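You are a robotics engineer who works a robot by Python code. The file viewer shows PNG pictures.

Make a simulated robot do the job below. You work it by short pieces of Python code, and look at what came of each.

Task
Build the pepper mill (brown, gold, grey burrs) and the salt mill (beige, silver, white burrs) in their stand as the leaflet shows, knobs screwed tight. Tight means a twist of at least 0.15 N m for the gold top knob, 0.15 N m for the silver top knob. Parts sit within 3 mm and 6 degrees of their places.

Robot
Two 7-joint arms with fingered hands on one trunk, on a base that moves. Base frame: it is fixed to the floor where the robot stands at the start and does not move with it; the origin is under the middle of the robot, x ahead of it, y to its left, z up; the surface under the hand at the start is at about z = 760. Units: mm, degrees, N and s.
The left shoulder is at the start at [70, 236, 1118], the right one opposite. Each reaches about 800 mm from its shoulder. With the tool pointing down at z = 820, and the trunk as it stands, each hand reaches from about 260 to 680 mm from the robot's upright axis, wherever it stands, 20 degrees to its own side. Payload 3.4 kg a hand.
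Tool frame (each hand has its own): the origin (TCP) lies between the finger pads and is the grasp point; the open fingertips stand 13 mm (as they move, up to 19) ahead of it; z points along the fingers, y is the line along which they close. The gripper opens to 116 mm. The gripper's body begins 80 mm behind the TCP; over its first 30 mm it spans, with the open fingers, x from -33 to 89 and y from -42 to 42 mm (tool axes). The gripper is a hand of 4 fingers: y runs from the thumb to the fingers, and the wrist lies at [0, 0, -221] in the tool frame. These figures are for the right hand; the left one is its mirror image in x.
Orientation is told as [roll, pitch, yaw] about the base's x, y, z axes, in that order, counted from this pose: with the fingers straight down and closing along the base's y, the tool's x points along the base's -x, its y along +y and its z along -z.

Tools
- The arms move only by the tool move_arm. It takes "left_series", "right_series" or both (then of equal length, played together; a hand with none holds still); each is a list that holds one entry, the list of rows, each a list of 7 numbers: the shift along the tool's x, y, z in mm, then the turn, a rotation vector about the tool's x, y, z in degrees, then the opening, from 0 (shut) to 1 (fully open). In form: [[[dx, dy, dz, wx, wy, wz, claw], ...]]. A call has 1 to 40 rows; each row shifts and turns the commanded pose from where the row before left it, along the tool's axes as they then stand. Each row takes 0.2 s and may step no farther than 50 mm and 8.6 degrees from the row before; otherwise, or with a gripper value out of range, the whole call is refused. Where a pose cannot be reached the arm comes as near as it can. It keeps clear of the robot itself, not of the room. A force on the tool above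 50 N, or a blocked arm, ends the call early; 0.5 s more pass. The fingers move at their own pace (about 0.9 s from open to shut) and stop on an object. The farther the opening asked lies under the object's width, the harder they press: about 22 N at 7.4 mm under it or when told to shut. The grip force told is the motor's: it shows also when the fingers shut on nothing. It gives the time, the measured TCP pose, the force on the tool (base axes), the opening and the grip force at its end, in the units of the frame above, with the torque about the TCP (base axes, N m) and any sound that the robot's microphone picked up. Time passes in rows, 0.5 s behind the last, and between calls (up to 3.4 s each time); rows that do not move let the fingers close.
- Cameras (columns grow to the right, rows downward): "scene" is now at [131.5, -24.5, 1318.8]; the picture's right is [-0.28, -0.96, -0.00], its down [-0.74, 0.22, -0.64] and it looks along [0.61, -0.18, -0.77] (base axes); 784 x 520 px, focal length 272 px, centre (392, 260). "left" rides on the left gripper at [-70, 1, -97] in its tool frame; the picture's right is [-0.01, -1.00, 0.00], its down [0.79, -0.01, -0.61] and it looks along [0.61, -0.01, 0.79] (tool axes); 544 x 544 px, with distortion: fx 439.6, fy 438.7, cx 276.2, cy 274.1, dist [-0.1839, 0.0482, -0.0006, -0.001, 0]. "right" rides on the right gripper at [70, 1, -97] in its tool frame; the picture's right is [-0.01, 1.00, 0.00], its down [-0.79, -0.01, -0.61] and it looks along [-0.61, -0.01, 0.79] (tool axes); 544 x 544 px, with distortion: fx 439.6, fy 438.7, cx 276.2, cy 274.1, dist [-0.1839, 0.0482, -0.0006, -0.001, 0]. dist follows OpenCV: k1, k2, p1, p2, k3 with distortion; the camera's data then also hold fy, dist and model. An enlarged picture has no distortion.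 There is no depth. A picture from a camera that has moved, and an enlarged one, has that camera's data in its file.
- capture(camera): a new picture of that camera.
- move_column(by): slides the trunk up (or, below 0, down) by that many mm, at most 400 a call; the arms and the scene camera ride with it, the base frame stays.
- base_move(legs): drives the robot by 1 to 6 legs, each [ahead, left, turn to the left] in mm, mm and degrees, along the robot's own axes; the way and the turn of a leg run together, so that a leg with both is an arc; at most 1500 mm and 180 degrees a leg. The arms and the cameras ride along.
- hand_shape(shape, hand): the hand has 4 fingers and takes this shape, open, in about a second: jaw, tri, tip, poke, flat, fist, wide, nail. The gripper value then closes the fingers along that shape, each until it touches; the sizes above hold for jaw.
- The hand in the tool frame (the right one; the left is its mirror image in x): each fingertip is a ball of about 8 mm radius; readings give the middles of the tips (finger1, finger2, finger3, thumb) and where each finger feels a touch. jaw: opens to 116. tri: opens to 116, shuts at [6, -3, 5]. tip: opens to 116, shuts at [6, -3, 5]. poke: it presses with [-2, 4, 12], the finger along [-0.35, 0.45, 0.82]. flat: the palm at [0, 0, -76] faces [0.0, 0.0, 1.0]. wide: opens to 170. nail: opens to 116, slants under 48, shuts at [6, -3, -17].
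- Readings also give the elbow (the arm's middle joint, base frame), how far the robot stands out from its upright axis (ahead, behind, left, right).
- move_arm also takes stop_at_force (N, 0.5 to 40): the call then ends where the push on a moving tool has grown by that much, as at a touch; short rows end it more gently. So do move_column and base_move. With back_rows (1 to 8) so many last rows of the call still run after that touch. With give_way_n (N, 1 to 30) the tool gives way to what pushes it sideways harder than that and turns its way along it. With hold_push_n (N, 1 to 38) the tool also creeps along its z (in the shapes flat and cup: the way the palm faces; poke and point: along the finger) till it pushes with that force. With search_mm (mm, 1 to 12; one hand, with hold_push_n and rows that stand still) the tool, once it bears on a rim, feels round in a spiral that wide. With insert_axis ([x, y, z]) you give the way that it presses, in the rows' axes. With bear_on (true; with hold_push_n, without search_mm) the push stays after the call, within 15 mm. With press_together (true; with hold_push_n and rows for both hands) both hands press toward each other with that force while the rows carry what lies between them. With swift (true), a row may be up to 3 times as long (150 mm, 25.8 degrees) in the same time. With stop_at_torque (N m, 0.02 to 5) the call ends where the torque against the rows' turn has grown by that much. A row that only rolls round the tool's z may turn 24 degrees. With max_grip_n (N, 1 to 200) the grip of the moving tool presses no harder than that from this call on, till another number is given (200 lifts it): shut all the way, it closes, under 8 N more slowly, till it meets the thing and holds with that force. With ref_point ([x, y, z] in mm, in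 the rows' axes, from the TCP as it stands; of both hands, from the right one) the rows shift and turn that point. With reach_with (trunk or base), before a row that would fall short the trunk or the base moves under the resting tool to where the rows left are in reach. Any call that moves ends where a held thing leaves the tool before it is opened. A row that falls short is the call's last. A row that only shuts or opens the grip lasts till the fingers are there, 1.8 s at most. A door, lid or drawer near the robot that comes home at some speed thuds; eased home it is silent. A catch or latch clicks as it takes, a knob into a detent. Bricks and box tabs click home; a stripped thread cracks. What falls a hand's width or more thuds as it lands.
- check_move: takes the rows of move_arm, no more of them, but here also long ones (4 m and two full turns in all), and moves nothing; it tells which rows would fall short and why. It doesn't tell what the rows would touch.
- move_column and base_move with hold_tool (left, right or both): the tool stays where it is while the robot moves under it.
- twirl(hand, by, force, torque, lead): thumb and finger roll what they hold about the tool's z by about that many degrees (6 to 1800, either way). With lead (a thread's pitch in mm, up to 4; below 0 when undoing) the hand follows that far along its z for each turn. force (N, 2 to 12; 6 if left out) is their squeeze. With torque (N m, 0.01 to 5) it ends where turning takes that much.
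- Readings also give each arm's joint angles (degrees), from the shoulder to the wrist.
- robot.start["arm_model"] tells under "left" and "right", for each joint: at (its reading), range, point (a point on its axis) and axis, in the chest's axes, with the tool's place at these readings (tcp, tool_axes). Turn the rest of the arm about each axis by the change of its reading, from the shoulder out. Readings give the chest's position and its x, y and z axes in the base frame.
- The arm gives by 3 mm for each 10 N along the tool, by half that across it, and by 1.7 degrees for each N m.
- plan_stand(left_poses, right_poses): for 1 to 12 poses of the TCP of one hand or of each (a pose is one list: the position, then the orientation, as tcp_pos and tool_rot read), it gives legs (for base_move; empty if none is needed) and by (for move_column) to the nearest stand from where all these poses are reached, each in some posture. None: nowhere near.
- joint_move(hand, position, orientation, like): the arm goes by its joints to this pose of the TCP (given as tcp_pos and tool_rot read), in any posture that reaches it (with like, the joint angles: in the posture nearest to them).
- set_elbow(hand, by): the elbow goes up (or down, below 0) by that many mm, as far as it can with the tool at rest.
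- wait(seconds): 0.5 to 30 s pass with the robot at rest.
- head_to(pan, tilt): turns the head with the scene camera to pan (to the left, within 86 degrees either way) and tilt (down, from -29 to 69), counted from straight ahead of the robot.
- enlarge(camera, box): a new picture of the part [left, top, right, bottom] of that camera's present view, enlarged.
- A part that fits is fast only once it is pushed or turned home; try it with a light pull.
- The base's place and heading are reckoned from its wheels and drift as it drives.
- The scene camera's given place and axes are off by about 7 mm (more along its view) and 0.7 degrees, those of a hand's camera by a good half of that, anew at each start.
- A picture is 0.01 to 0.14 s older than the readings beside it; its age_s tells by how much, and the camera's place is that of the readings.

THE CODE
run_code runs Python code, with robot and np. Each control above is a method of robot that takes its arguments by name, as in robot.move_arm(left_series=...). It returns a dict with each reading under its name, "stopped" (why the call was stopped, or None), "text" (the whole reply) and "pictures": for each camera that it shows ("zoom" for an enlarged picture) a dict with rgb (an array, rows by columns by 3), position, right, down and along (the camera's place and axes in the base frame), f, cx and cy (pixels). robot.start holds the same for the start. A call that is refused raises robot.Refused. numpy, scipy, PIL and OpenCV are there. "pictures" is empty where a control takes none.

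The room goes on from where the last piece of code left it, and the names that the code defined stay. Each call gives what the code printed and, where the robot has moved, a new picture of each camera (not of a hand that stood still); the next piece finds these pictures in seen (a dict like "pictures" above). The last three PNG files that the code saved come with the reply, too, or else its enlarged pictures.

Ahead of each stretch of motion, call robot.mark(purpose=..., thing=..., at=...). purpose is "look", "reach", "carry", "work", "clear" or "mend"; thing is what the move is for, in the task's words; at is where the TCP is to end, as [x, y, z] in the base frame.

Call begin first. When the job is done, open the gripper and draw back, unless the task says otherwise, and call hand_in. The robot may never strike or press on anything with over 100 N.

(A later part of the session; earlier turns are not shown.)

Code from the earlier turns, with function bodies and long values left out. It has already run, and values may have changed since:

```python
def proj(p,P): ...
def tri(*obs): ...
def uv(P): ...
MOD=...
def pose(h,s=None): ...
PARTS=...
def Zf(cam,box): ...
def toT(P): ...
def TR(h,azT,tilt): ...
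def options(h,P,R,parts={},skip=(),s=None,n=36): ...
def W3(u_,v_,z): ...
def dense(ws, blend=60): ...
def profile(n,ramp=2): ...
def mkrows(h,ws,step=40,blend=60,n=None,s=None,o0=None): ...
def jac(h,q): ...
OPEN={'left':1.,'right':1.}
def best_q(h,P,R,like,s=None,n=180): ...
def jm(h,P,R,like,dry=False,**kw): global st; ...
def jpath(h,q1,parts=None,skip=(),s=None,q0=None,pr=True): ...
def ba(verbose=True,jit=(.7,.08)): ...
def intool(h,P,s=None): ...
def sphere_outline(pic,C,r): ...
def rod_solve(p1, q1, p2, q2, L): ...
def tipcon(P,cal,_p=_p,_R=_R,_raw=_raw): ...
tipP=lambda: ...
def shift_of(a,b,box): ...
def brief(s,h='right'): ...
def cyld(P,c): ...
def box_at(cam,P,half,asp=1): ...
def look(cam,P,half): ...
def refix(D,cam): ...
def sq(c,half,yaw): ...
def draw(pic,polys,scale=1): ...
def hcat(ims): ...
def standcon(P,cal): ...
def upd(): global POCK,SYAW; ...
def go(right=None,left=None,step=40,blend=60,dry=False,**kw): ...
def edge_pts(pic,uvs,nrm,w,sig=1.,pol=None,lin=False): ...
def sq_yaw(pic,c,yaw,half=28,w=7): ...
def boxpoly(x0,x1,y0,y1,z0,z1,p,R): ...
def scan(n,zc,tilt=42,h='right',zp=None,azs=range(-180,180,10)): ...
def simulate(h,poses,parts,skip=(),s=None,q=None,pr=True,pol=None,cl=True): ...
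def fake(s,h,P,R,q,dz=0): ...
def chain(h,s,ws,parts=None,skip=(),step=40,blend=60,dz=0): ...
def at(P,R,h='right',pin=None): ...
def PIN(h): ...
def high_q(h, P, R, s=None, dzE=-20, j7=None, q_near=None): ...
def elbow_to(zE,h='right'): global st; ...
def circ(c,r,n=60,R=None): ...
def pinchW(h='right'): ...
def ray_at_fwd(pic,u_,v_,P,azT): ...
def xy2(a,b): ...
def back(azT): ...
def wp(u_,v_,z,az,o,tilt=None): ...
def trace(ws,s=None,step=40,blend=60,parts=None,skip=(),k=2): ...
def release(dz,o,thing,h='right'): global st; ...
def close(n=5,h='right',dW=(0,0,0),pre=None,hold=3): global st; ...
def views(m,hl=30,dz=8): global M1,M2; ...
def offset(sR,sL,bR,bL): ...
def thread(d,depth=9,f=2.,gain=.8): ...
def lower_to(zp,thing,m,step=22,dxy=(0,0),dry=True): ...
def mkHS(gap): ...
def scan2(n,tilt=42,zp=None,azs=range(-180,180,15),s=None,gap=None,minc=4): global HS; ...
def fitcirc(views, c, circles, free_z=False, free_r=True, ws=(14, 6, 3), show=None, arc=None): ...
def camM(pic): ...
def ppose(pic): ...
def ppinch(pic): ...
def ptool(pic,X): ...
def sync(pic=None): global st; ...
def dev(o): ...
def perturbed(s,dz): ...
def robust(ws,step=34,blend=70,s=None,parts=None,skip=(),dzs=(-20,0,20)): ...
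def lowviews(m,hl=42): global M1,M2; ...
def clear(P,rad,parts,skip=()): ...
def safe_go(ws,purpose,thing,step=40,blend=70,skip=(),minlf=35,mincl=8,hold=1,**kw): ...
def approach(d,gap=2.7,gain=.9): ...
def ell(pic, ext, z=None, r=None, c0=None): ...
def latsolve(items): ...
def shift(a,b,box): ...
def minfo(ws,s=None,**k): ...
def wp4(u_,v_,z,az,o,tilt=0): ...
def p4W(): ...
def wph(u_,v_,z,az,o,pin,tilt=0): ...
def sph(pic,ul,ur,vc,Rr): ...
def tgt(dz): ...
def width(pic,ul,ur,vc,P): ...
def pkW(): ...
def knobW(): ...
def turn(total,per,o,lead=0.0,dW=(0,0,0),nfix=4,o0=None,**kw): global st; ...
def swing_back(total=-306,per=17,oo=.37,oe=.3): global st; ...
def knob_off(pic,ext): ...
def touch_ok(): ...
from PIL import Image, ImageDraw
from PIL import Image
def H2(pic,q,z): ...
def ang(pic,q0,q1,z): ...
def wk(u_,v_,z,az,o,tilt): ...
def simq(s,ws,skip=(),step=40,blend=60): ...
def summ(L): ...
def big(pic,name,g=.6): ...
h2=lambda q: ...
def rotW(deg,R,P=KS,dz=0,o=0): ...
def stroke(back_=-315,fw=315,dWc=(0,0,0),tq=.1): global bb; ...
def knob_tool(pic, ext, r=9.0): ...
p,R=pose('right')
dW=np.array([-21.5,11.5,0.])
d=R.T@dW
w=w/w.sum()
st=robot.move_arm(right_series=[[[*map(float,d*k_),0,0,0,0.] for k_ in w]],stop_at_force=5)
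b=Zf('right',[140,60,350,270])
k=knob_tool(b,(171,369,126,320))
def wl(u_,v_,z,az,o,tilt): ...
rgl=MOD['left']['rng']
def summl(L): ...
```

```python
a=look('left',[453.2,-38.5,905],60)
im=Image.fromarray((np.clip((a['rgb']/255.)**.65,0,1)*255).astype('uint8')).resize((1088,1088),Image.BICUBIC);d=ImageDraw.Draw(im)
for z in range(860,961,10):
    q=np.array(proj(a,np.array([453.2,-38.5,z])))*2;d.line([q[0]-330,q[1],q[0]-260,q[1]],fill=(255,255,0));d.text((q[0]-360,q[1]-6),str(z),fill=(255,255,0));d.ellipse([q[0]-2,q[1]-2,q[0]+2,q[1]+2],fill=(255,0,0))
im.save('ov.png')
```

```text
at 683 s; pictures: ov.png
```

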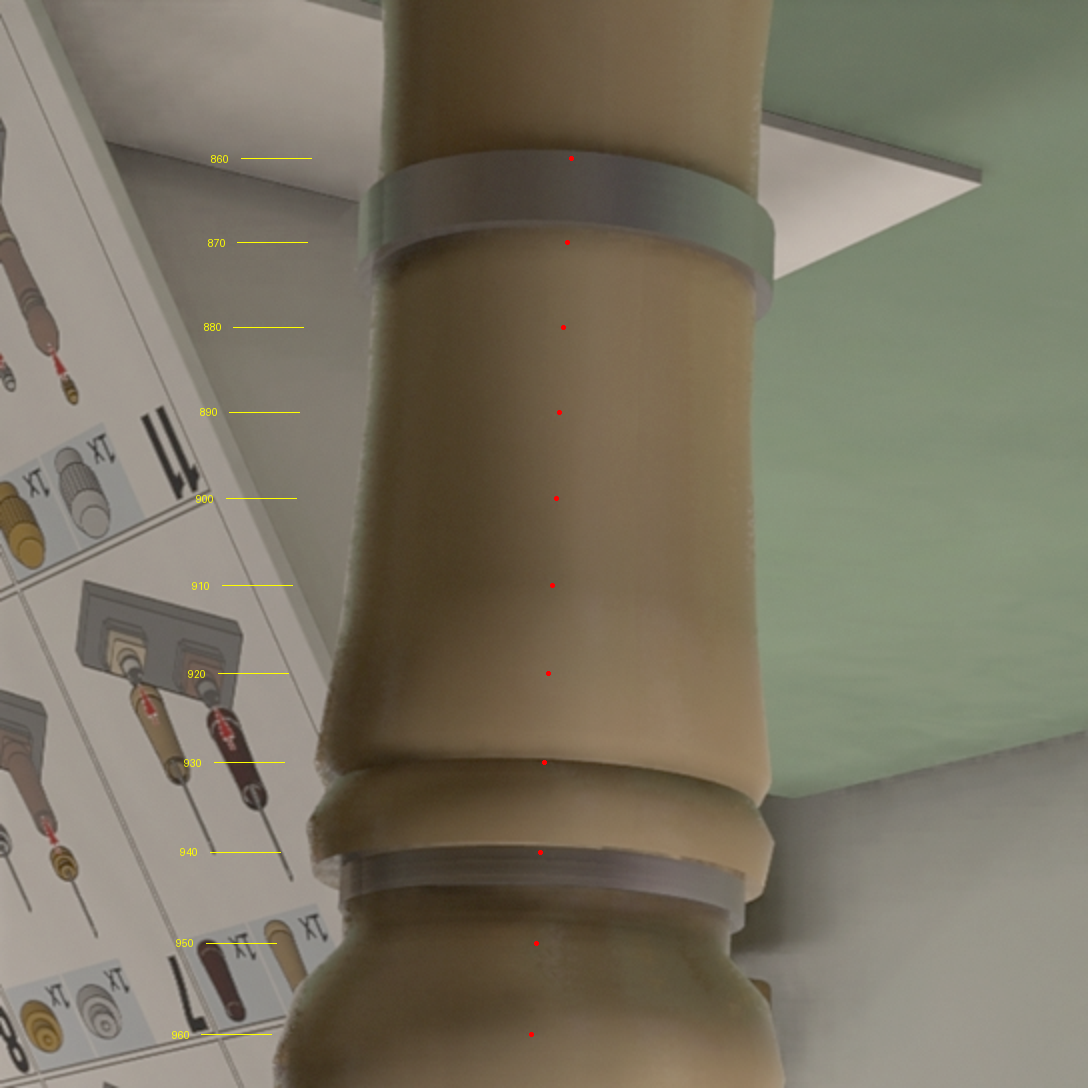

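```python
azl,zl=-26,906
dv=np.array([np.cos(np.radians(azl)),np.sin(np.radians(azl))]);M0=np.array([89.0,-246.0])
pre=M0-dv*62
wsl=[wl(-55,-110,916,-45,.66,78),wl(pre[0]-dv[0]*40,pre[1]-dv[1]*40,zl,azl-5,.6,90),wl(pre[0],pre[1],zl,azl,.6,90)]
HS=mkHS(70)
rl,pl=mkrows('left',wsl,36,40);L=simulate('left',pl,PARTS,())
p,R=pose('right');d=np.array([k[0]-19.8,k[1]-0.2,k[2]+4.4]);print(d)
rr=[[0,0,0,0,0,0,.37]]*4+[[*map(float,d*w_),0,0,0,.37] for w_ in (.1,.2,.25,.25,.15,.05)]
rr+=[[0,0,0,0,0,0,.3]]*(len(rl)-len(rr))
ck=robot.check_move(left_series=[rl],right_series=[rr])['text'];print(len(rl),len(rr),ck[:200])
if ck.startswith('every') and min(l[1][0] for l in L)>15:
    robot.mark(purpose='reach',thing='salt mill',at=list(map(float,wsl[-1][0])))
    st=robot.move_arm(left_series=[rl],right_series=[rr]);OPEN['left']=.6;OPEN['right']=.3
    brief(st,'left');brief(st);print(st['left_joint angles'],pose('left')[0]-wsl[-1][0],st['chest position'])
    b=Zf('right',[190,100,380,290])
    s1=look('scene',[430,-10,900],130)
```

```text
left 13 rows; min clear 38 saltbody row 12 leaflet 218 maxerr 0.3 end q [  44.   76. -108.  123.   28.   40.  -84.] elbow [-380.  -57. 1118.] min mg 21
[21.63 -9.67 -0.75]
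13 13 every row is in reach
left fingertips at the last pose, as now bent (base frame): [[362.0, -40.0, 887.0], [362.0, -40.0, 925.0], [458.0, 51.0, 925.0], [458.0, 51.0, 887.0]]
right fingertips at the las
686.2 [405.2, 10.5, 904.6] [11.7, 89.8, 145.1] gap 69.7 grip 0.0 touch None F [0.2, 0.4, -0.1] None T [-0.05, 0.02, -0.01] stopped None []
686.2 [441.7, -23.4, 1002.1] [0.2, 0.0, 127.8] gap 34.6 grip 0.1 touch None F [0.0, -0.5, 0.2] None T [-0.01, 0.04, 0.02] stopped None []
[44.0, 76.4, -107.8, 123.0, 26.9, 40.1, -83.3] [-1.98  1.02 -1.4 ] [207.4, -193.7, 1191.5]
at 686 s; pictures: scene, right, left, 1145_zoom.png, 1147_zoom.png
```

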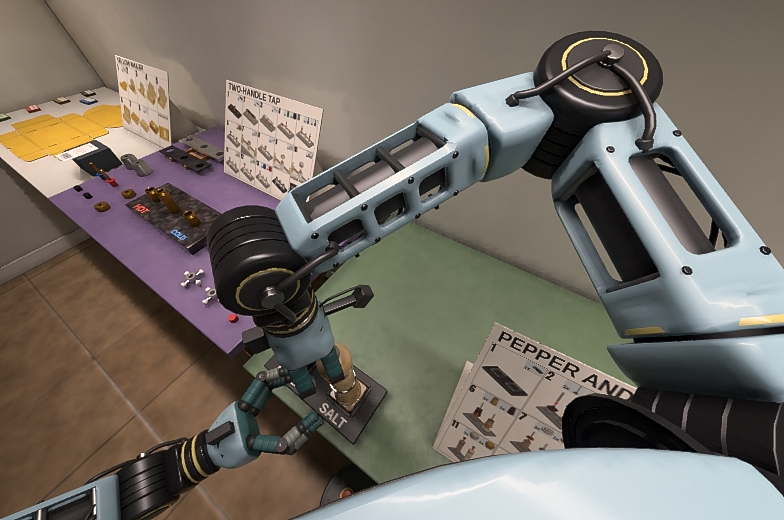

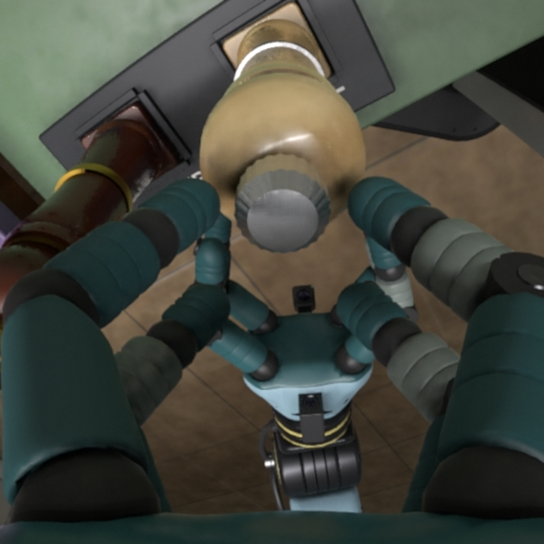

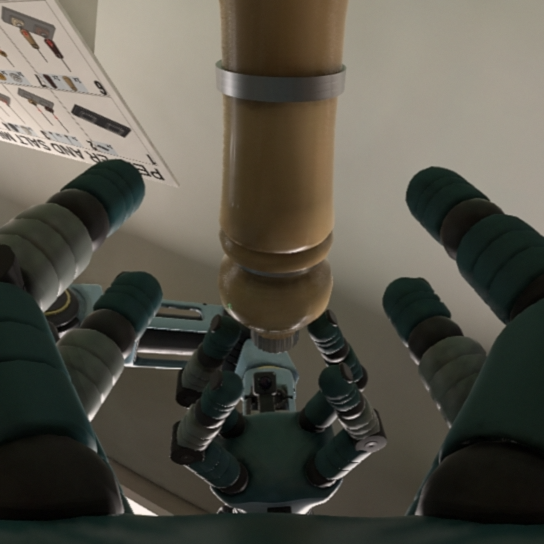

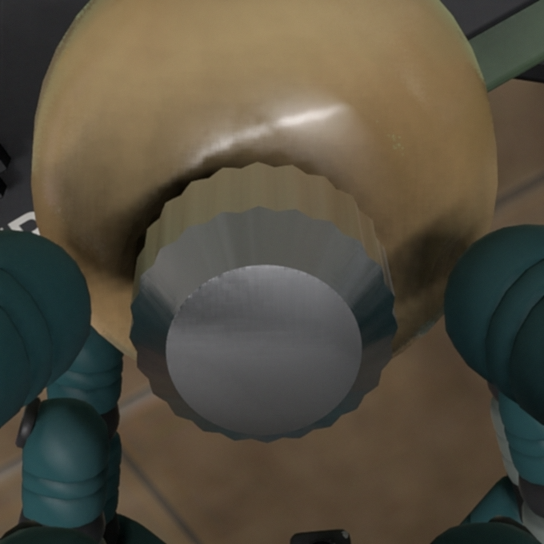

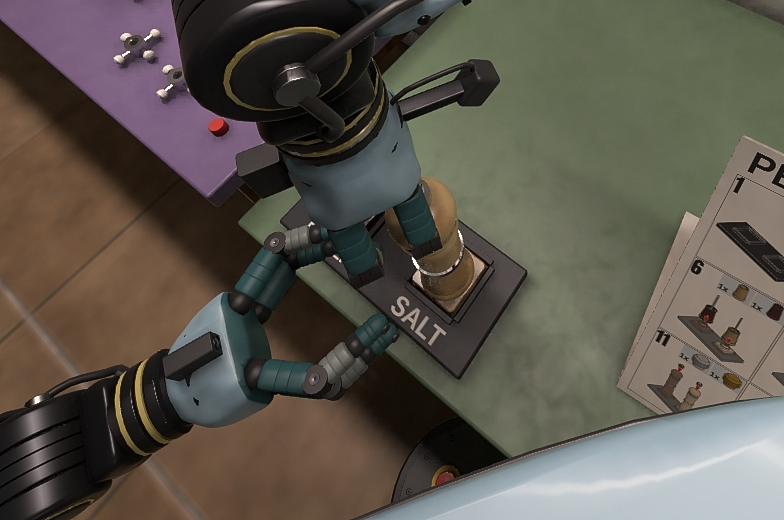

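```python
a=Zf('left',[150,20,410,280])
im=Image.fromarray((np.clip((a['rgb']/255.)**.7,0,1)*255).astype('uint8')).resize((1088,1088),Image.BICUBIC);d_=ImageDraw.Draw(im)
for z,r in ((867,23.8),(876,23.8),(906,22.5),(931,25.3)):
    pts=[tuple(np.array(proj(a,np.array([453.2+r*np.cos(t),-38.5+r*np.sin(t),z])))*2+.5) for t in np.linspace(0,2*np.pi,60)]
    d_.line(pts,fill=(255,255,0))
im.save('ov.png')
pl_,Rl=pose('left');print(Rl.T@(np.array([453.2,-38.5,906])-pl_), Rl.T@(np.array(a['raw']['position'])-pl_))
k=knob_tool(b,(166,362,264,435))
```

```text
[ 1.64 -1.21 68.58] [-68.73   0.99 -95.3 ]
centre [ 453.5  -39.2 1005. ] uv [  89.6 -246.4 1005. ] r 9.0 res [-0.2  0.2  0.3 -0.3]
knob top in tool [20.11 -0.45 -4.11] pose diff [-0.88 -0.18 -1.2 ]
at 686 s; pictures: ov.png
```

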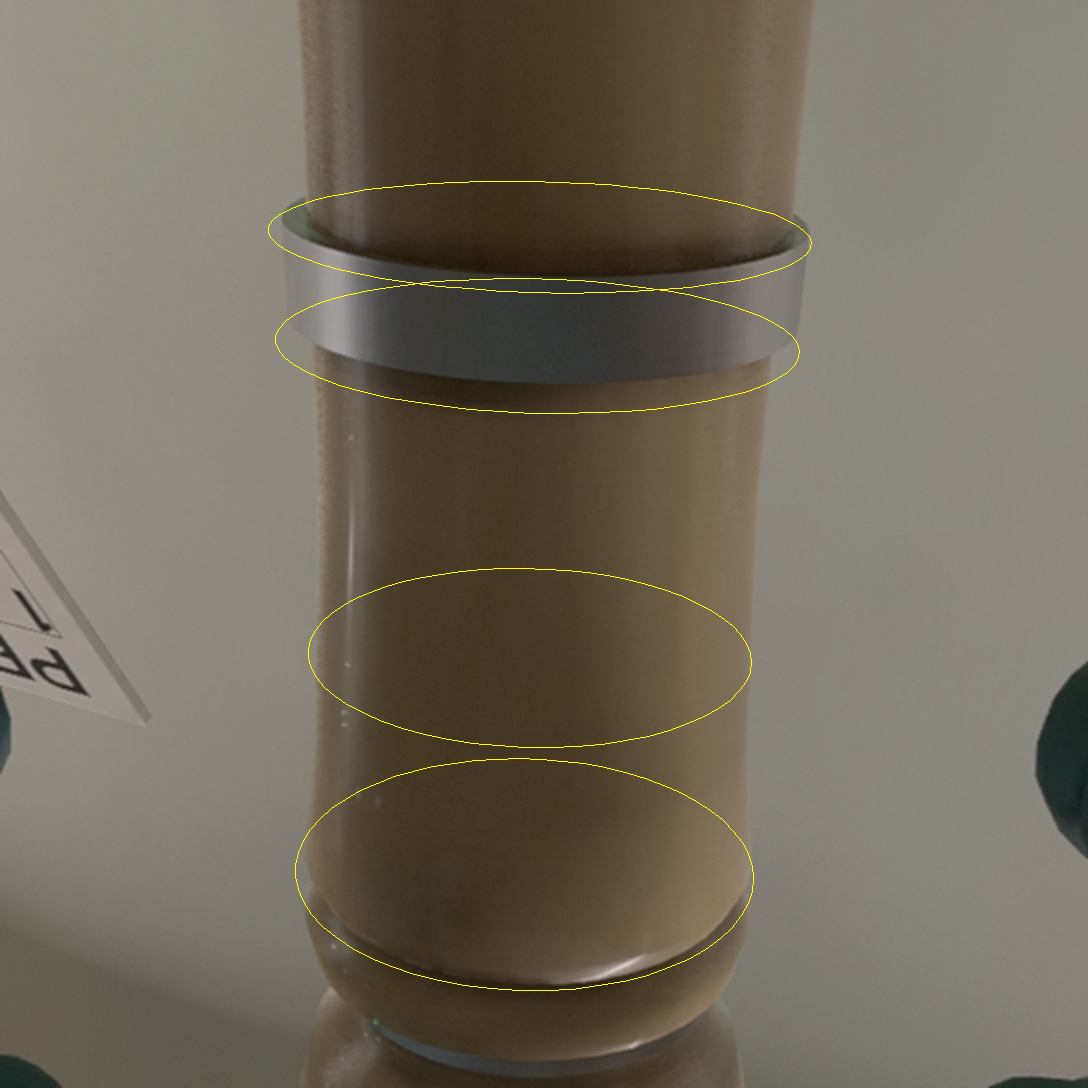

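```python
pl_,Rl=pose('left')
d=np.array([0.5,-1.4,62.5]);w=np.array([.14,.3,.3,.19,.07])
rows=[[*map(float,d*w_),0,0,0,o_] for w_,o_ in zip(w,(.6,.6,.58,.55,.52))]+[[0,0,0,0,0,0,.52]]+[[0,0,0,0,0,0,0.]]*3
robot.mark(purpose='reach',thing='salt mill',at=list(map(float,pl_+Rl@d)))
st=robot.move_arm(left_series=[rows],max_grip_n=16);OPEN['left']=0.
brief(st,'left');print(st['left_fingertips']);brief(st)
b=Zf('right',[190,100,380,290])
```

```text
689.4 [450.2, -34.8, 906.4] [26.4, 89.9, 160.4] gap 39.5 grip 15.7 touch [[-18.7, 21.7, 4.0], [19.1, 23.8, 4.6], [18.7, -23.4, 5.0], [-17.7, -21.0, 3.4]] F [1.0, -1.2, -0.5] [0.15, -0.42, -0.04] T [0.0, -0.05, 0.02] stopped None []
[[-18.2, 27.4, 5.9], [18.3, 29.5, 3.9], [19.0, -27.8, 4.6], [-19.4, -25.9, 4.7]]
689.4 [441.9, -23.6, 1002.1] [0.2, 0.0, 127.8] gap 34.6 grip 0.1 touch None F [0.5, -0.8, 0.3] [-0.15, -0.02, -0.03] T [-0.01, 0.03, -0.03] stopped None []
at 689 s; pictures: scene, left, 1151_zoom.png
```

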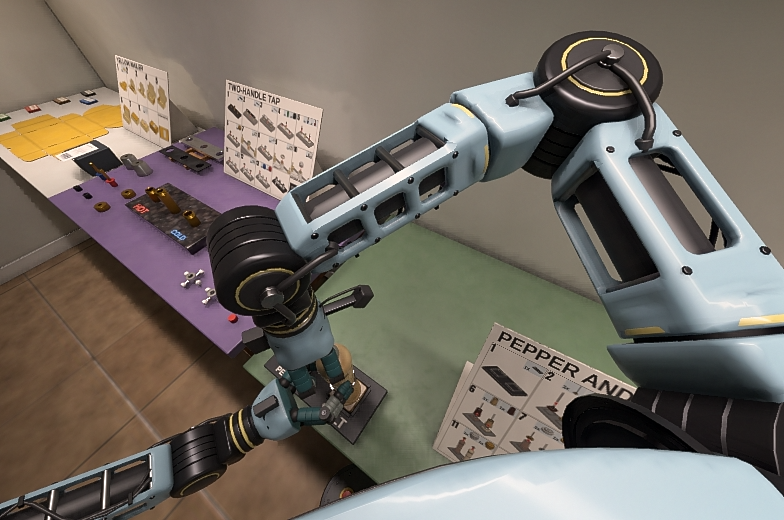

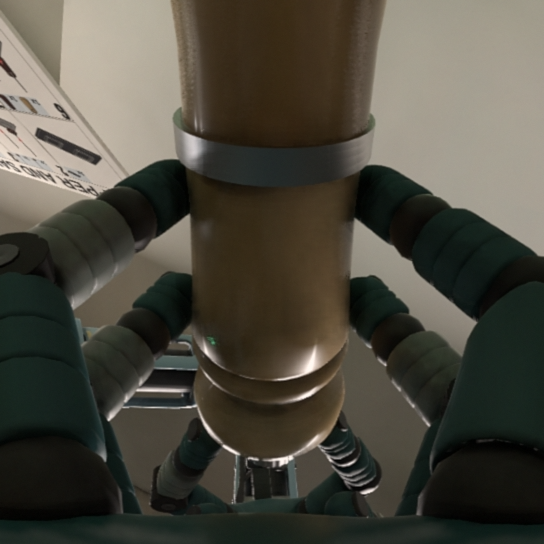

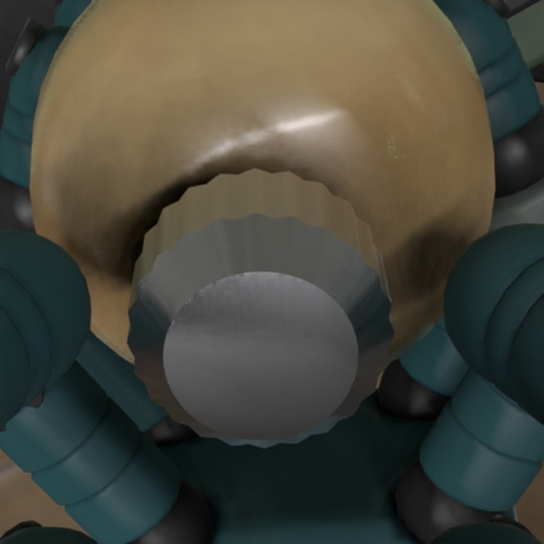

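```python
k=knob_tool(b,(163,358,271,440))
p,R=pose('right')
dW=R@np.array([k[0]-19.6,k[1]-0.0,0.])
robot.mark(purpose='reach',thing='silver top knob',at=list(map(float,p+dW)))
close(22,dW=dW,pre=0,hold=3);brief(st,'left')
b=Zf('right',[190,100,380,290])
```

```text
centre [ 453.5  -38.5 1004.7] uv [  89.3 -245.8 1004.7] r 9.0 res [-0.1  0.1  0.1 -0.1]
knob top in tool [19.28 -0.77 -3.84] pose diff [-0.88 -0.18 -1.2 ]
691.5 [442.0, -22.5, 1001.0] [0.2, 0.0, 127.8] gap 14.9 grip 22.0 touch [[18.0, 12.2, 4.1], None, None, [18.5, -11.5, 4.2]] F [0.7, -0.2, 0.5] [-0.13, -0.2, 0.31] T [-0.03, 0.04, 0.04] stopped None []
[[19.3, 17.8, 3.2], [-18.6, 5.2, 3.5], [-18.5, -4.6, 3.1], [19.0, -16.2, 4.0]]
691.5 [450.1, -34.7, 906.5] [27.7, 89.8, 161.7] gap 39.5 grip 16.0 touch [[-18.3, 20.9, 3.6], [19.2, 24.3, 3.9], [18.9, -23.1, 4.3], [-18.3, -21.8, 3.9]] F [-0.6, -0.5, 0.3] [0.39, -0.8, 0.14] T [0.02, -0.02, 0.06] stopped None []
at 691 s; pictures: scene, right, 1154_zoom.png
```

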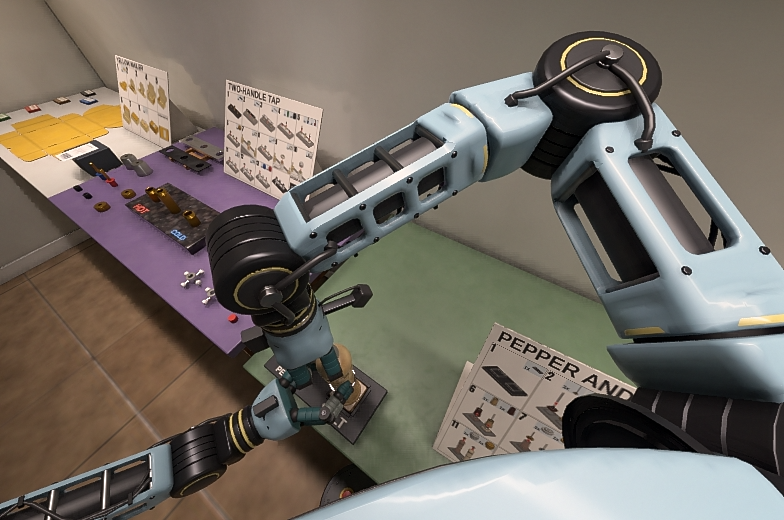

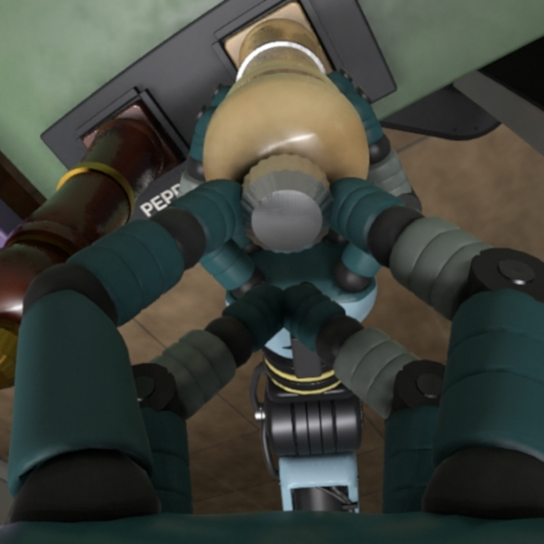

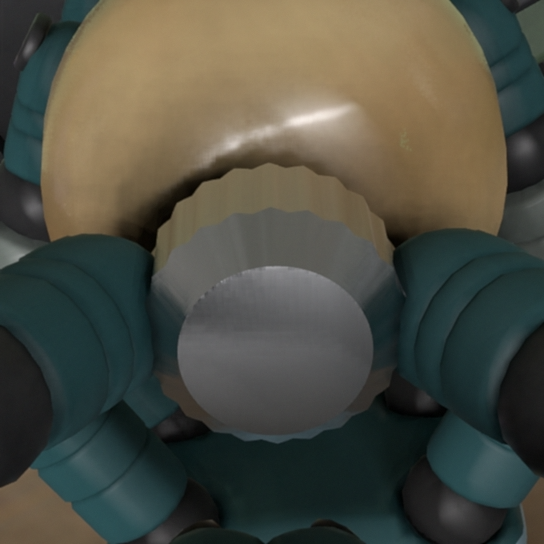

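```python
PKn=np.array([18.8,0.6,3.8])
robot.mark(purpose='work',thing='silver top knob',at=list(map(float,pose('right')[0])))
turn(12,2,0,stop_at_torque=0.2)
brief(st);brief(st,'left');print(st['right_fingertips'],st['right_joint angles'],knobW())
b=Zf('right',[190,100,380,290])
```

```text
693.2 [445.6, -21.1, 1001.5] [0.1, 0.1, 115.8] gap 14.8 grip 22.3 touch [[18.8, 13.1, 3.6], None, None, [19.2, -11.4, 3.4]] F [0.9, 1.1, 0.1] None T [0.03, 0.02, 0.12] stopped None []
693.2 [450.0, -34.8, 906.4] [3.4, 89.9, 137.2] gap 39.5 grip 15.7 touch [[-17.6, 22.1, 4.2], [18.5, 23.8, 4.0], [19.6, -22.8, 5.3], [-17.7, -21.0, 3.8]] F [-0.9, -0.7, 0.0] None T [0.04, -0.08, -0.03] stopped None []
[[19.3, 17.8, 3.2], [-18.6, 5.2, 3.5], [-18.5, -4.6, 3.1], [18.0, -15.4, 2.9]] [111.8, 10.4, -99.9, 116.0, -72.6, 75.8, 104.6] [453.24 -38.3  997.73]
at 693 s; pictures: scene, right, left, 1157_zoom.png
```

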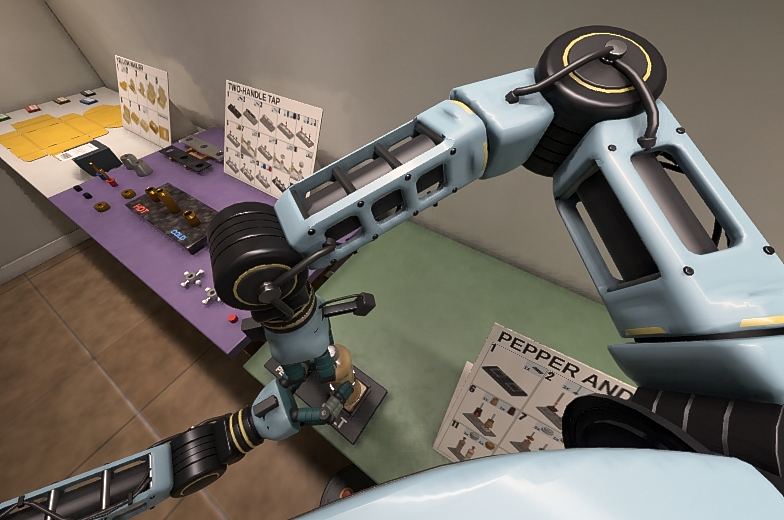

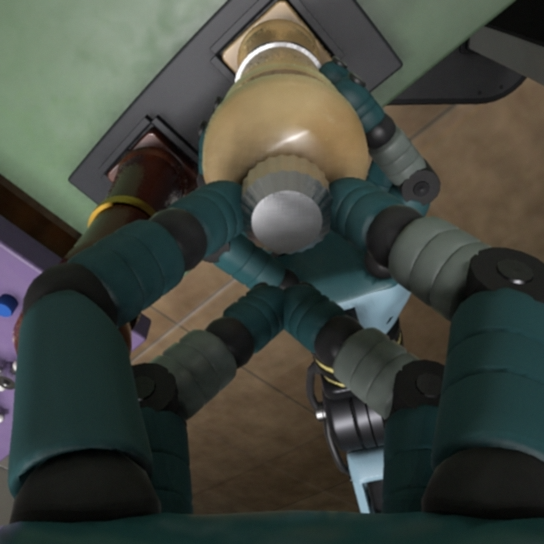

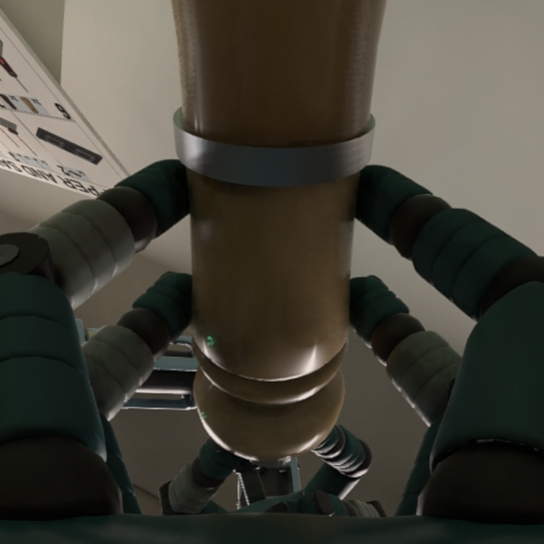

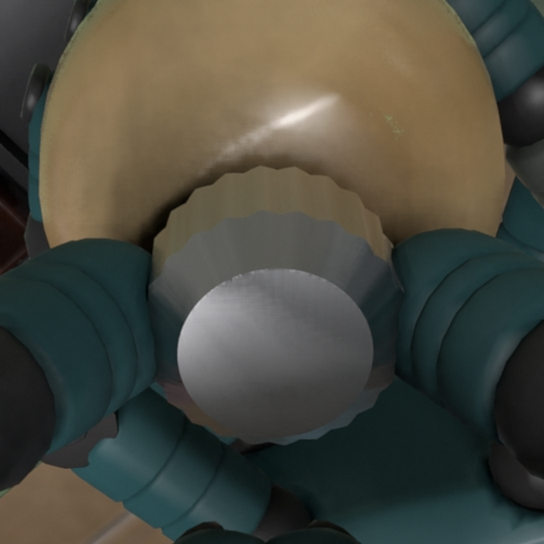

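```python
turn(12,2,0,stop_at_torque=0.1)
brief(st);brief(st,'left');print(st['right_fingertips'],st['right_joint angles'],knobW())
def Tk():
    p,R=pose('right');return st['right_wrist_torque'][2]-np.cross(R@PKn/1000,st['right_wrist_force'])[2]
print('about knob',round(Tk(),3))
b=Zf('right',[190,100,380,290])
```

```text
694.7 [449.1, -19.0, 1001.8] [0.2, -0.1, 104.2] gap 14.8 grip 22.1 touch [[17.5, 13.6, 3.4], None, None, [18.7, -10.5, 3.6]] F [-0.7, -0.5, 0.2] None T [0.02, 0.06, 0.12] stopped None []
694.7 [450.0, -34.6, 906.5] [24.4, 89.9, 158.2] gap 39.5 grip 15.6 touch [[-18.2, 22.2, 4.1], [18.9, 24.8, 4.1], [18.8, -22.7, 4.4], [-18.1, -20.5, 3.6]] F [0.8, 0.3, 0.7] None T [-0.02, -0.05, -0.03] stopped None []
[[19.3, 17.8, 3.2], [-18.6, 5.2, 3.5], [-18.5, -4.6, 3.1], [18.0, -15.4, 2.9]] [112.7, 10.6, -100.8, 115.6, -72.0, 74.9, 115.1] [453.12 -37.37 997.97]
about knob 0.135
at 695 s; pictures: scene, right, left, 1160_zoom.png
```

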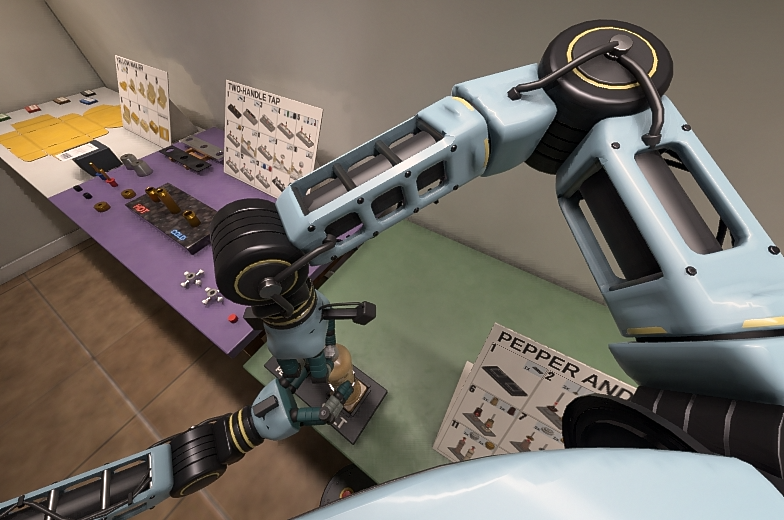

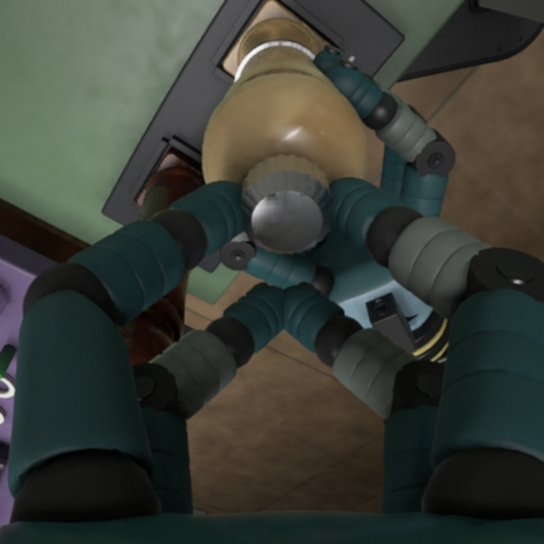

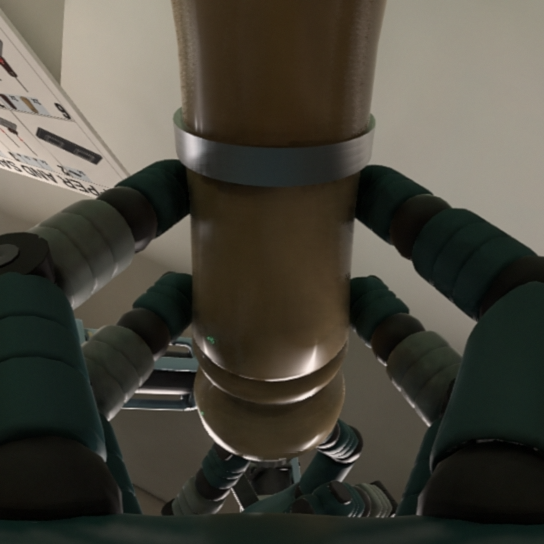

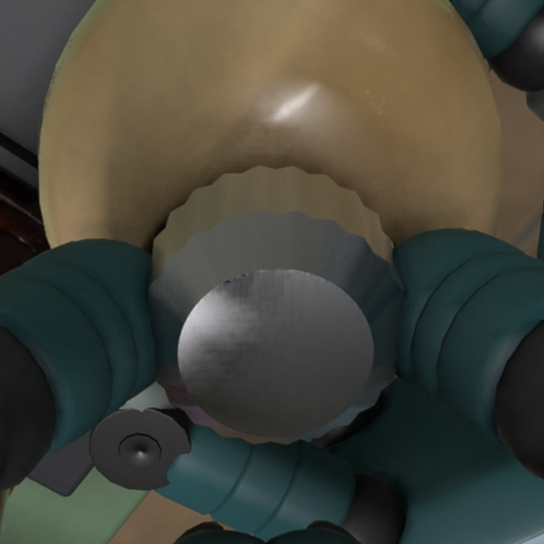

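```python
turn(24,3,0,stop_at_torque=0.1)
brief(st);brief(st,'left');print(st['right_fingertips'],st['right_joint angles'],knobW())
print('about knob',round(Tk(),3))
b=Zf('right',[190,100,380,290])
```

```text
696.9 [457.2, -18.6, 1001.5] [-0.2, 0.0, 80.0] gap 13.8 grip 21.8 touch [[18.0, 12.4, 2.5], None, None, [19.2, -12.6, 2.7]] F [1.0, 1.2, -0.4] None T [0.03, 0.0, 0.17] stopped None []
696.9 [450.0, -34.8, 906.4] [-14.7, 89.9, 119.0] gap 39.5 grip 16.6 touch [[-17.8, 21.4, 4.8], [19.5, 24.0, 3.9], [18.7, -23.6, 4.5], [-18.1, -21.2, 4.4]] F [1.1, -0.3, 0.8] None T [-0.04, -0.07, -0.08] stopped None []
[[18.7, 15.9, 3.1], [-19.1, 4.1, 3.5], [-19.4, -4.2, 2.9], [18.8, -14.9, 2.4]] [115.1, 10.9, -102.9, 115.5, -70.6, 73.1, 137.7] [453.36 -37.01 997.7 ]
about knob 0.156
at 697 s; pictures: scene, right, left, 1163_zoom.png
```

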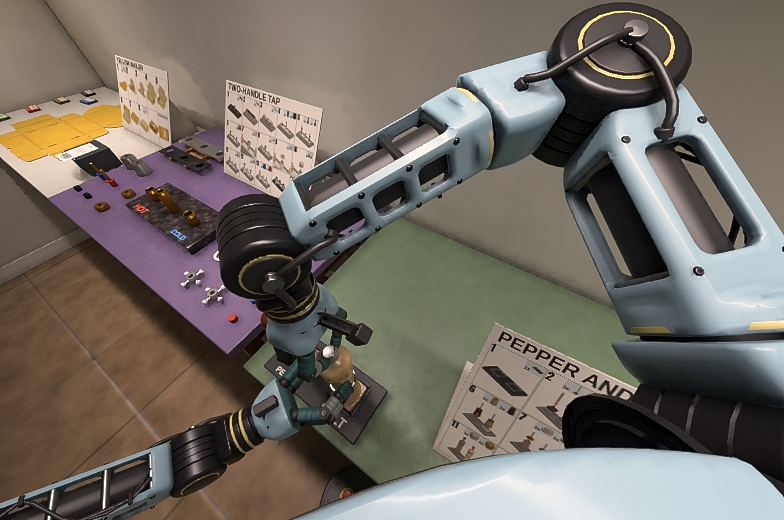

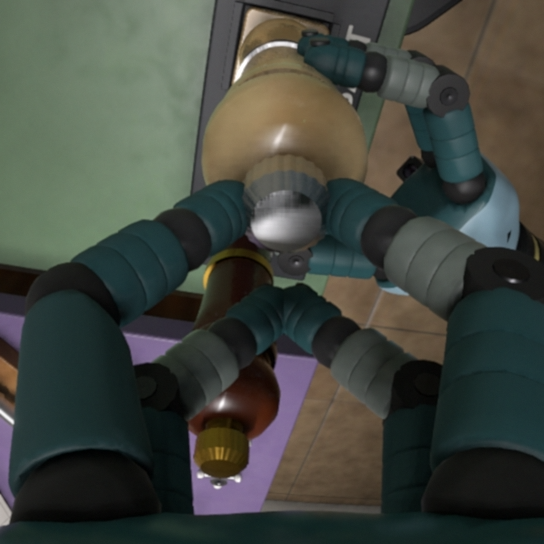

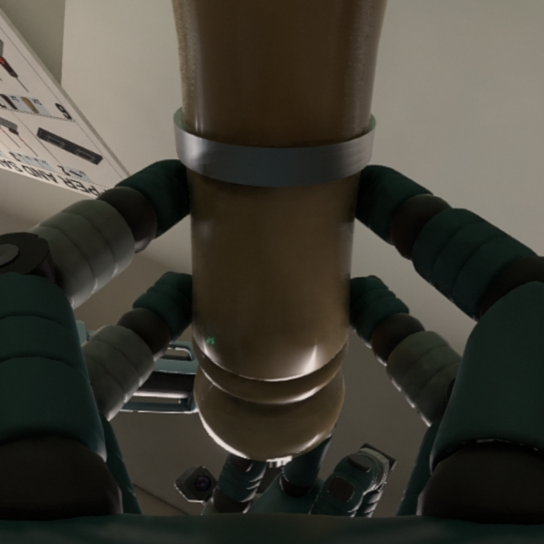

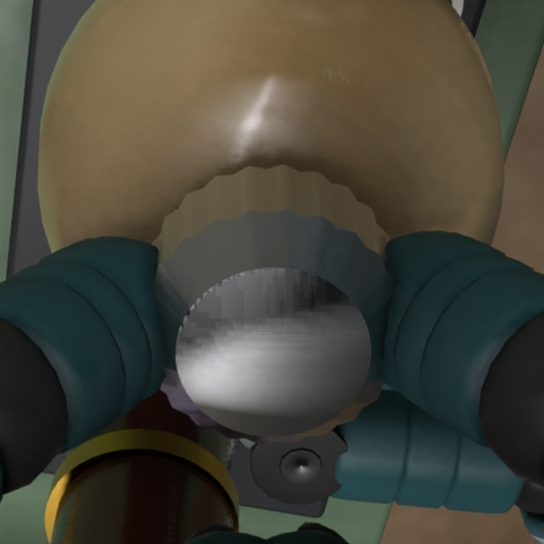

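```python
turn(27,3,0,stop_at_torque=0.08)
brief(st);brief(st,'left');print(st['right_fingertips'],st['right_joint angles'],knobW())
print('about knob',round(Tk(),3))
b=Zf('right',[190,100,380,290])
```

```text
699.4 [463.3, -17.8, 1006.9] [0.5, 0.7, 54.5] gap 8.0 grip 0.0 touch None F [0.2, 0.8, 0.2] None T [0.01, 0.02, 0.02] stopped stopped in row 9 (right hand): the held thing left the tool; the commanded pose is now the measured one ['stopped in row 9 (right hand): the held thing left the tool; the commanded pose is now the measured one']
699.4 [450.9, -34.5, 908.2] [-99.1, 89.8, 34.9] gap 22.2 grip 15.7 touch [[-23.0, 8.0, 7.2], None, None, [-22.9, -12.1, 7.0]] F [-2.5, 3.8, 10.0] None T [-0.04, 0.07, 0.1] stopped stopped in row 9 (right hand): the held thing left the tool; the commanded pose is now the measured one ['stopped in row 9 (right hand): the held thing left the tool; the commanded pose is now the measured one']
[[19.2, 12.4, 5.1], [-19.4, 10.4, 7.0], [-19.1, -6.0, 5.5], [18.4, -17.1, 5.4]] [117.5, 11.8, -104.6, 114.6, -67.3, 71.7, 160.0] [ 451.84  -32.77 1003.34]
about knob 0.026
at 700 s; pictures: scene, right, left, 1166_zoom.png
```

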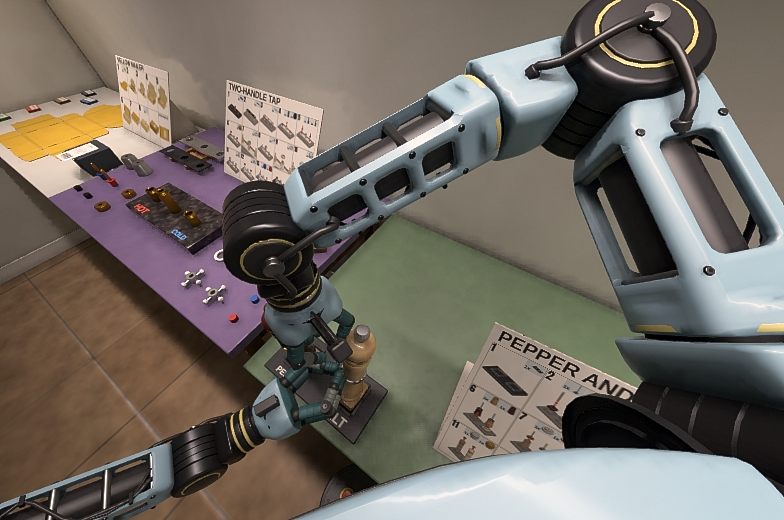

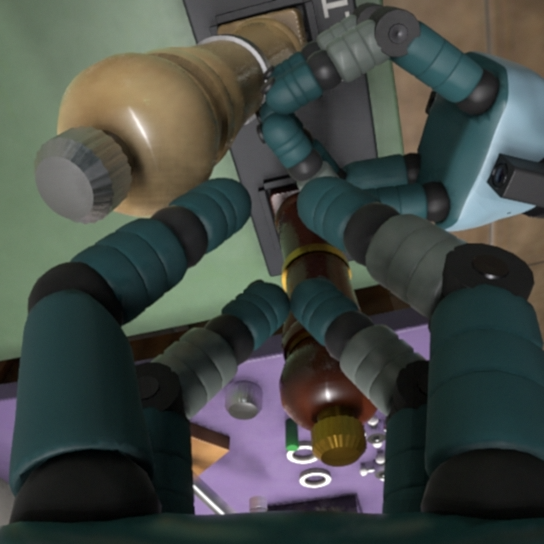

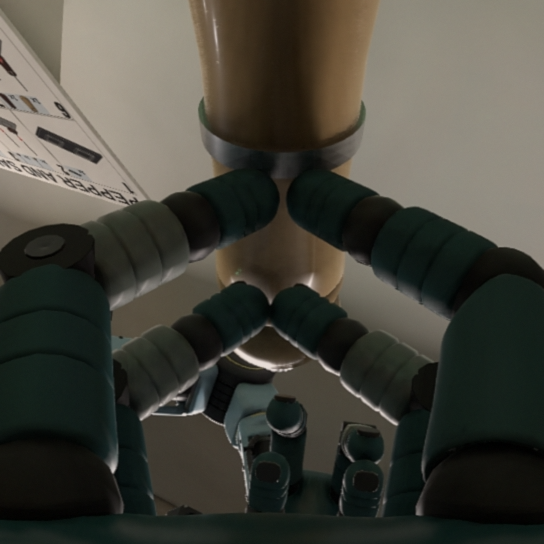

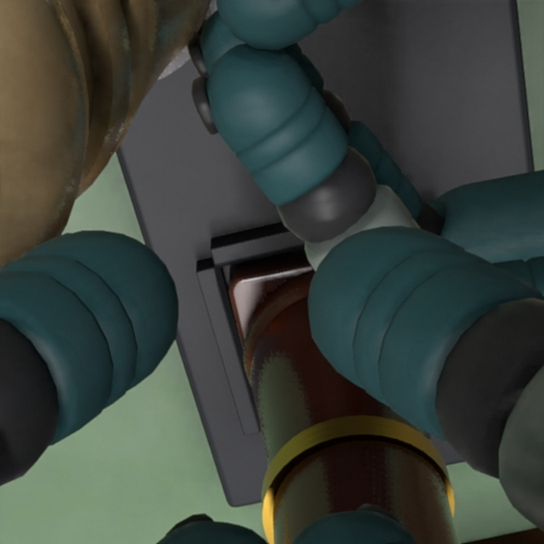

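```python
print(st['text'])
b=Zf('right',[10,100,160,250])
s1=look('scene',[470,-60,890],125)
s2=look('scene',[455,-40,790],50)
b2=Zf('right',[180,0,340,160])
```

```text
clock: 699.4
left_tcp_pos: [450.9, -34.5, 908.2]
left_tool_rot: [-99.1, 89.8, 34.9]
left_wrist_force: [-2.5, 3.8, 10.0]
left_wrist_torque: [-0.04, 0.07, 0.1]
left_finger_gap: 22.2
left_grasp_force: 15.7
left_shape: tip
left_fingertips: [[-19.3, 7.7, -1.3], [18.7, 8.6, -0.2], [17.9, -7.4, -0.2], [-18.0, -11.7, -0.1]]
left_touch: [[-23.0, 8.0, 7.2], -, -, [-22.9, -12.1, 7.0]]
left_joint angles: [39.8, 65.3, -100.8, 122.7, 36.4, 30.3, -91.4]
left_elbow: [112.0, 291.1, 1080.7]
right_tcp_pos: [463.3, -17.8, 1006.9]
right_tool_rot: [0.5, 0.7, 54.5]
right_wrist_force: [0.2, 0.8, 0.2]
right_wrist_torque: [0.01, 0.02, 0.02]
right_finger_gap: 8.0
right_grasp_force: 0.0
right_shape: tip
right_fingertips: [[19.2, 12.4, 5.1], [-19.4, 10.4, 7.0], [-19.1, -6.0, 5.5], [18.4, -17.1, 5.4]]
right_joint angles: [117.5, 11.8, -104.6, 114.6, -67.3, 71.7, 160.0]
right_elbow: [608.4, -277.8, 1310.3]
right joints allow a turn about the tool's z of: [60.0, -330.0]
trunk travel left (down, up): [-699.0, 241.0]
robot x, y, heading: [202.0, -195.5, 28.8]
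stands out: [391.0, 263.0, 541.0, 326.0]
chest position: [206.2, -194.4, 1192.0]
chest axes: [[0.8762, 0.482, -0.0015], [-0.482, 0.8762, -0.0019], [0.0004, 0.0024, 1.0]]
head pan, tilt: [-16.5, 50.4]
stopped in row 9 (right hand): the held thing left the tool; the commanded pose is now the measured one
at 700 s; pictures: 1170_zoom.png, 1172_zoom.png, 1173_zoom.png
```

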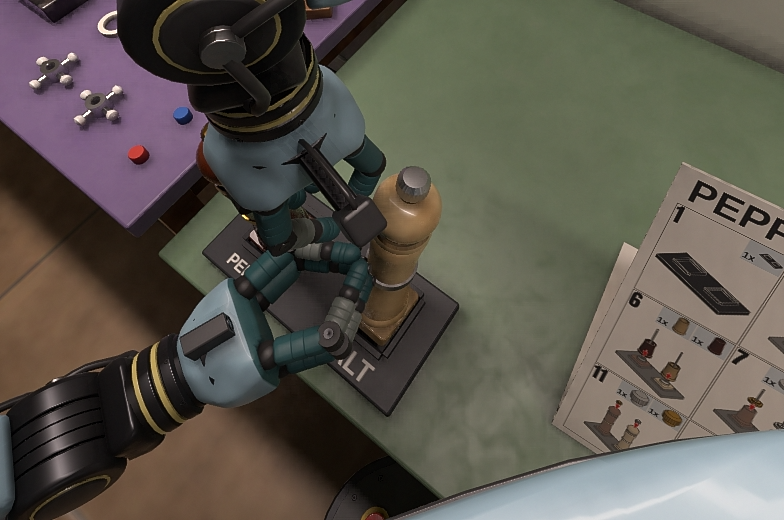

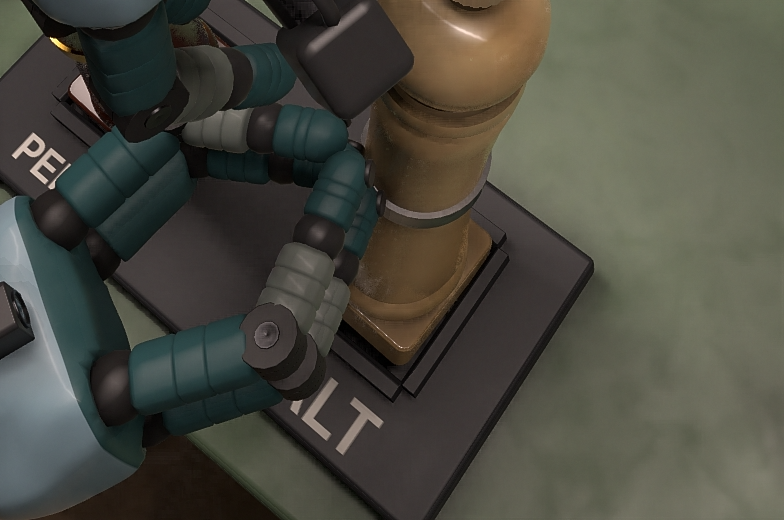

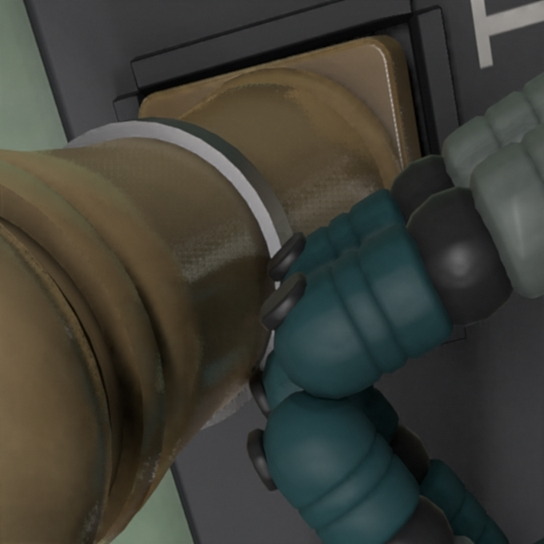

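```python
b=Zf('right',[10,100,160,250])
s3=look('scene',[490,-70,1005],22)
a=Zf('left',[170,0,400,230])
big(s2,'x.png') if False else None
```

```text
at 700 s; pictures: 1174_zoom.png, 1176_zoom.png, 1177_zoom.png
```

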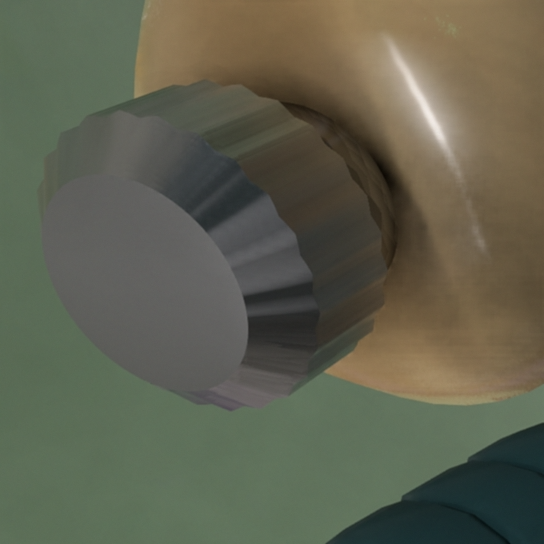

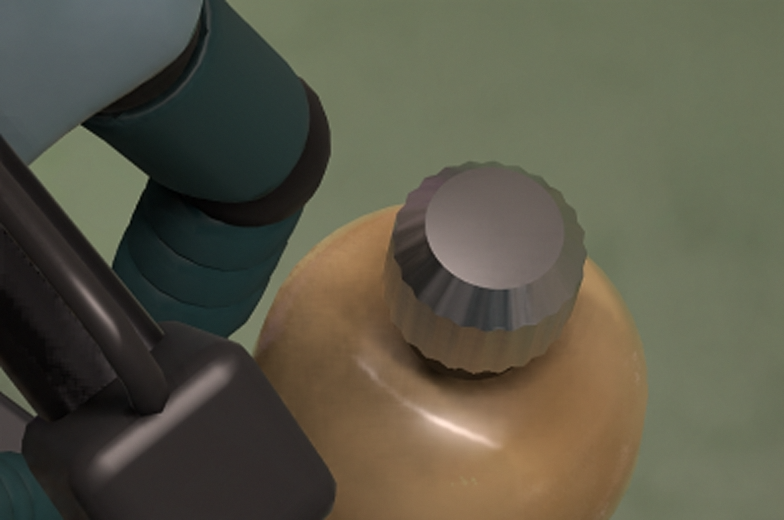

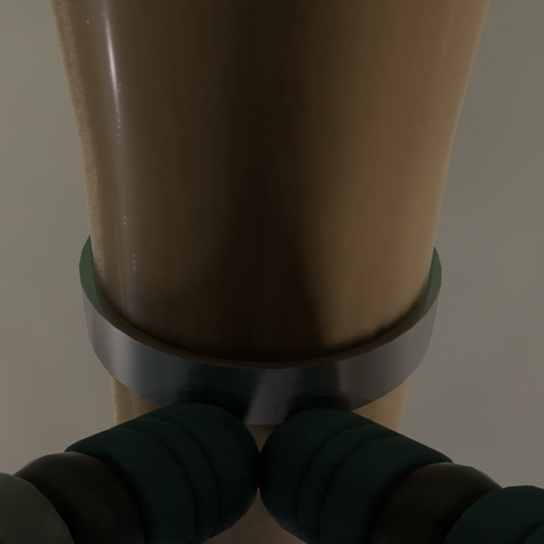

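```python
X,res=tri((b,145,283),(s3,495,227));print(X,uv(X),res)
U0=np.array([453.2,-38.6,1005.5]);d=X-U0;print('shift',d,'uv',uv(X)-uv(U0),'lean',np.degrees(np.arcsin(np.linalg.norm(d[:2])/232)))
print(uv(pose('left')[0]),uv(pose('right')[0]))
for h in ('left','right'):
    p,R=pose(h)
    print(h,[np.round(uv(p+R@np.array(t)),1) for t in st[h+'_fingertips']])
```

```text
[ 498.48  -81.19 1002.41] [ 146.31 -270.22 1002.41] [0.4, 0.4]
shift [ 45.28 -42.59  -3.09] uv [ 57.24 -24.24  -3.09] lean 15.542443636584178
[  85.49 -242.93  908.2 ] [  91.33 -222.96 1006.9 ]
left [array([  81. , -249.2,  888.9]), array([  81.5, -250.6,  926.9]), array([  88.5, -236.2,  926.1]), array([  90.5, -232.3,  890.2])]
right [array([  74.3, -238.3, 1002.1]), array([  86.3, -201.6,  999.8]), array([ 102.1, -206.2, 1001.1]), array([ 102.9, -245.3, 1001.6])]
at 700 s; pictures: none, as the robot has not moved
```

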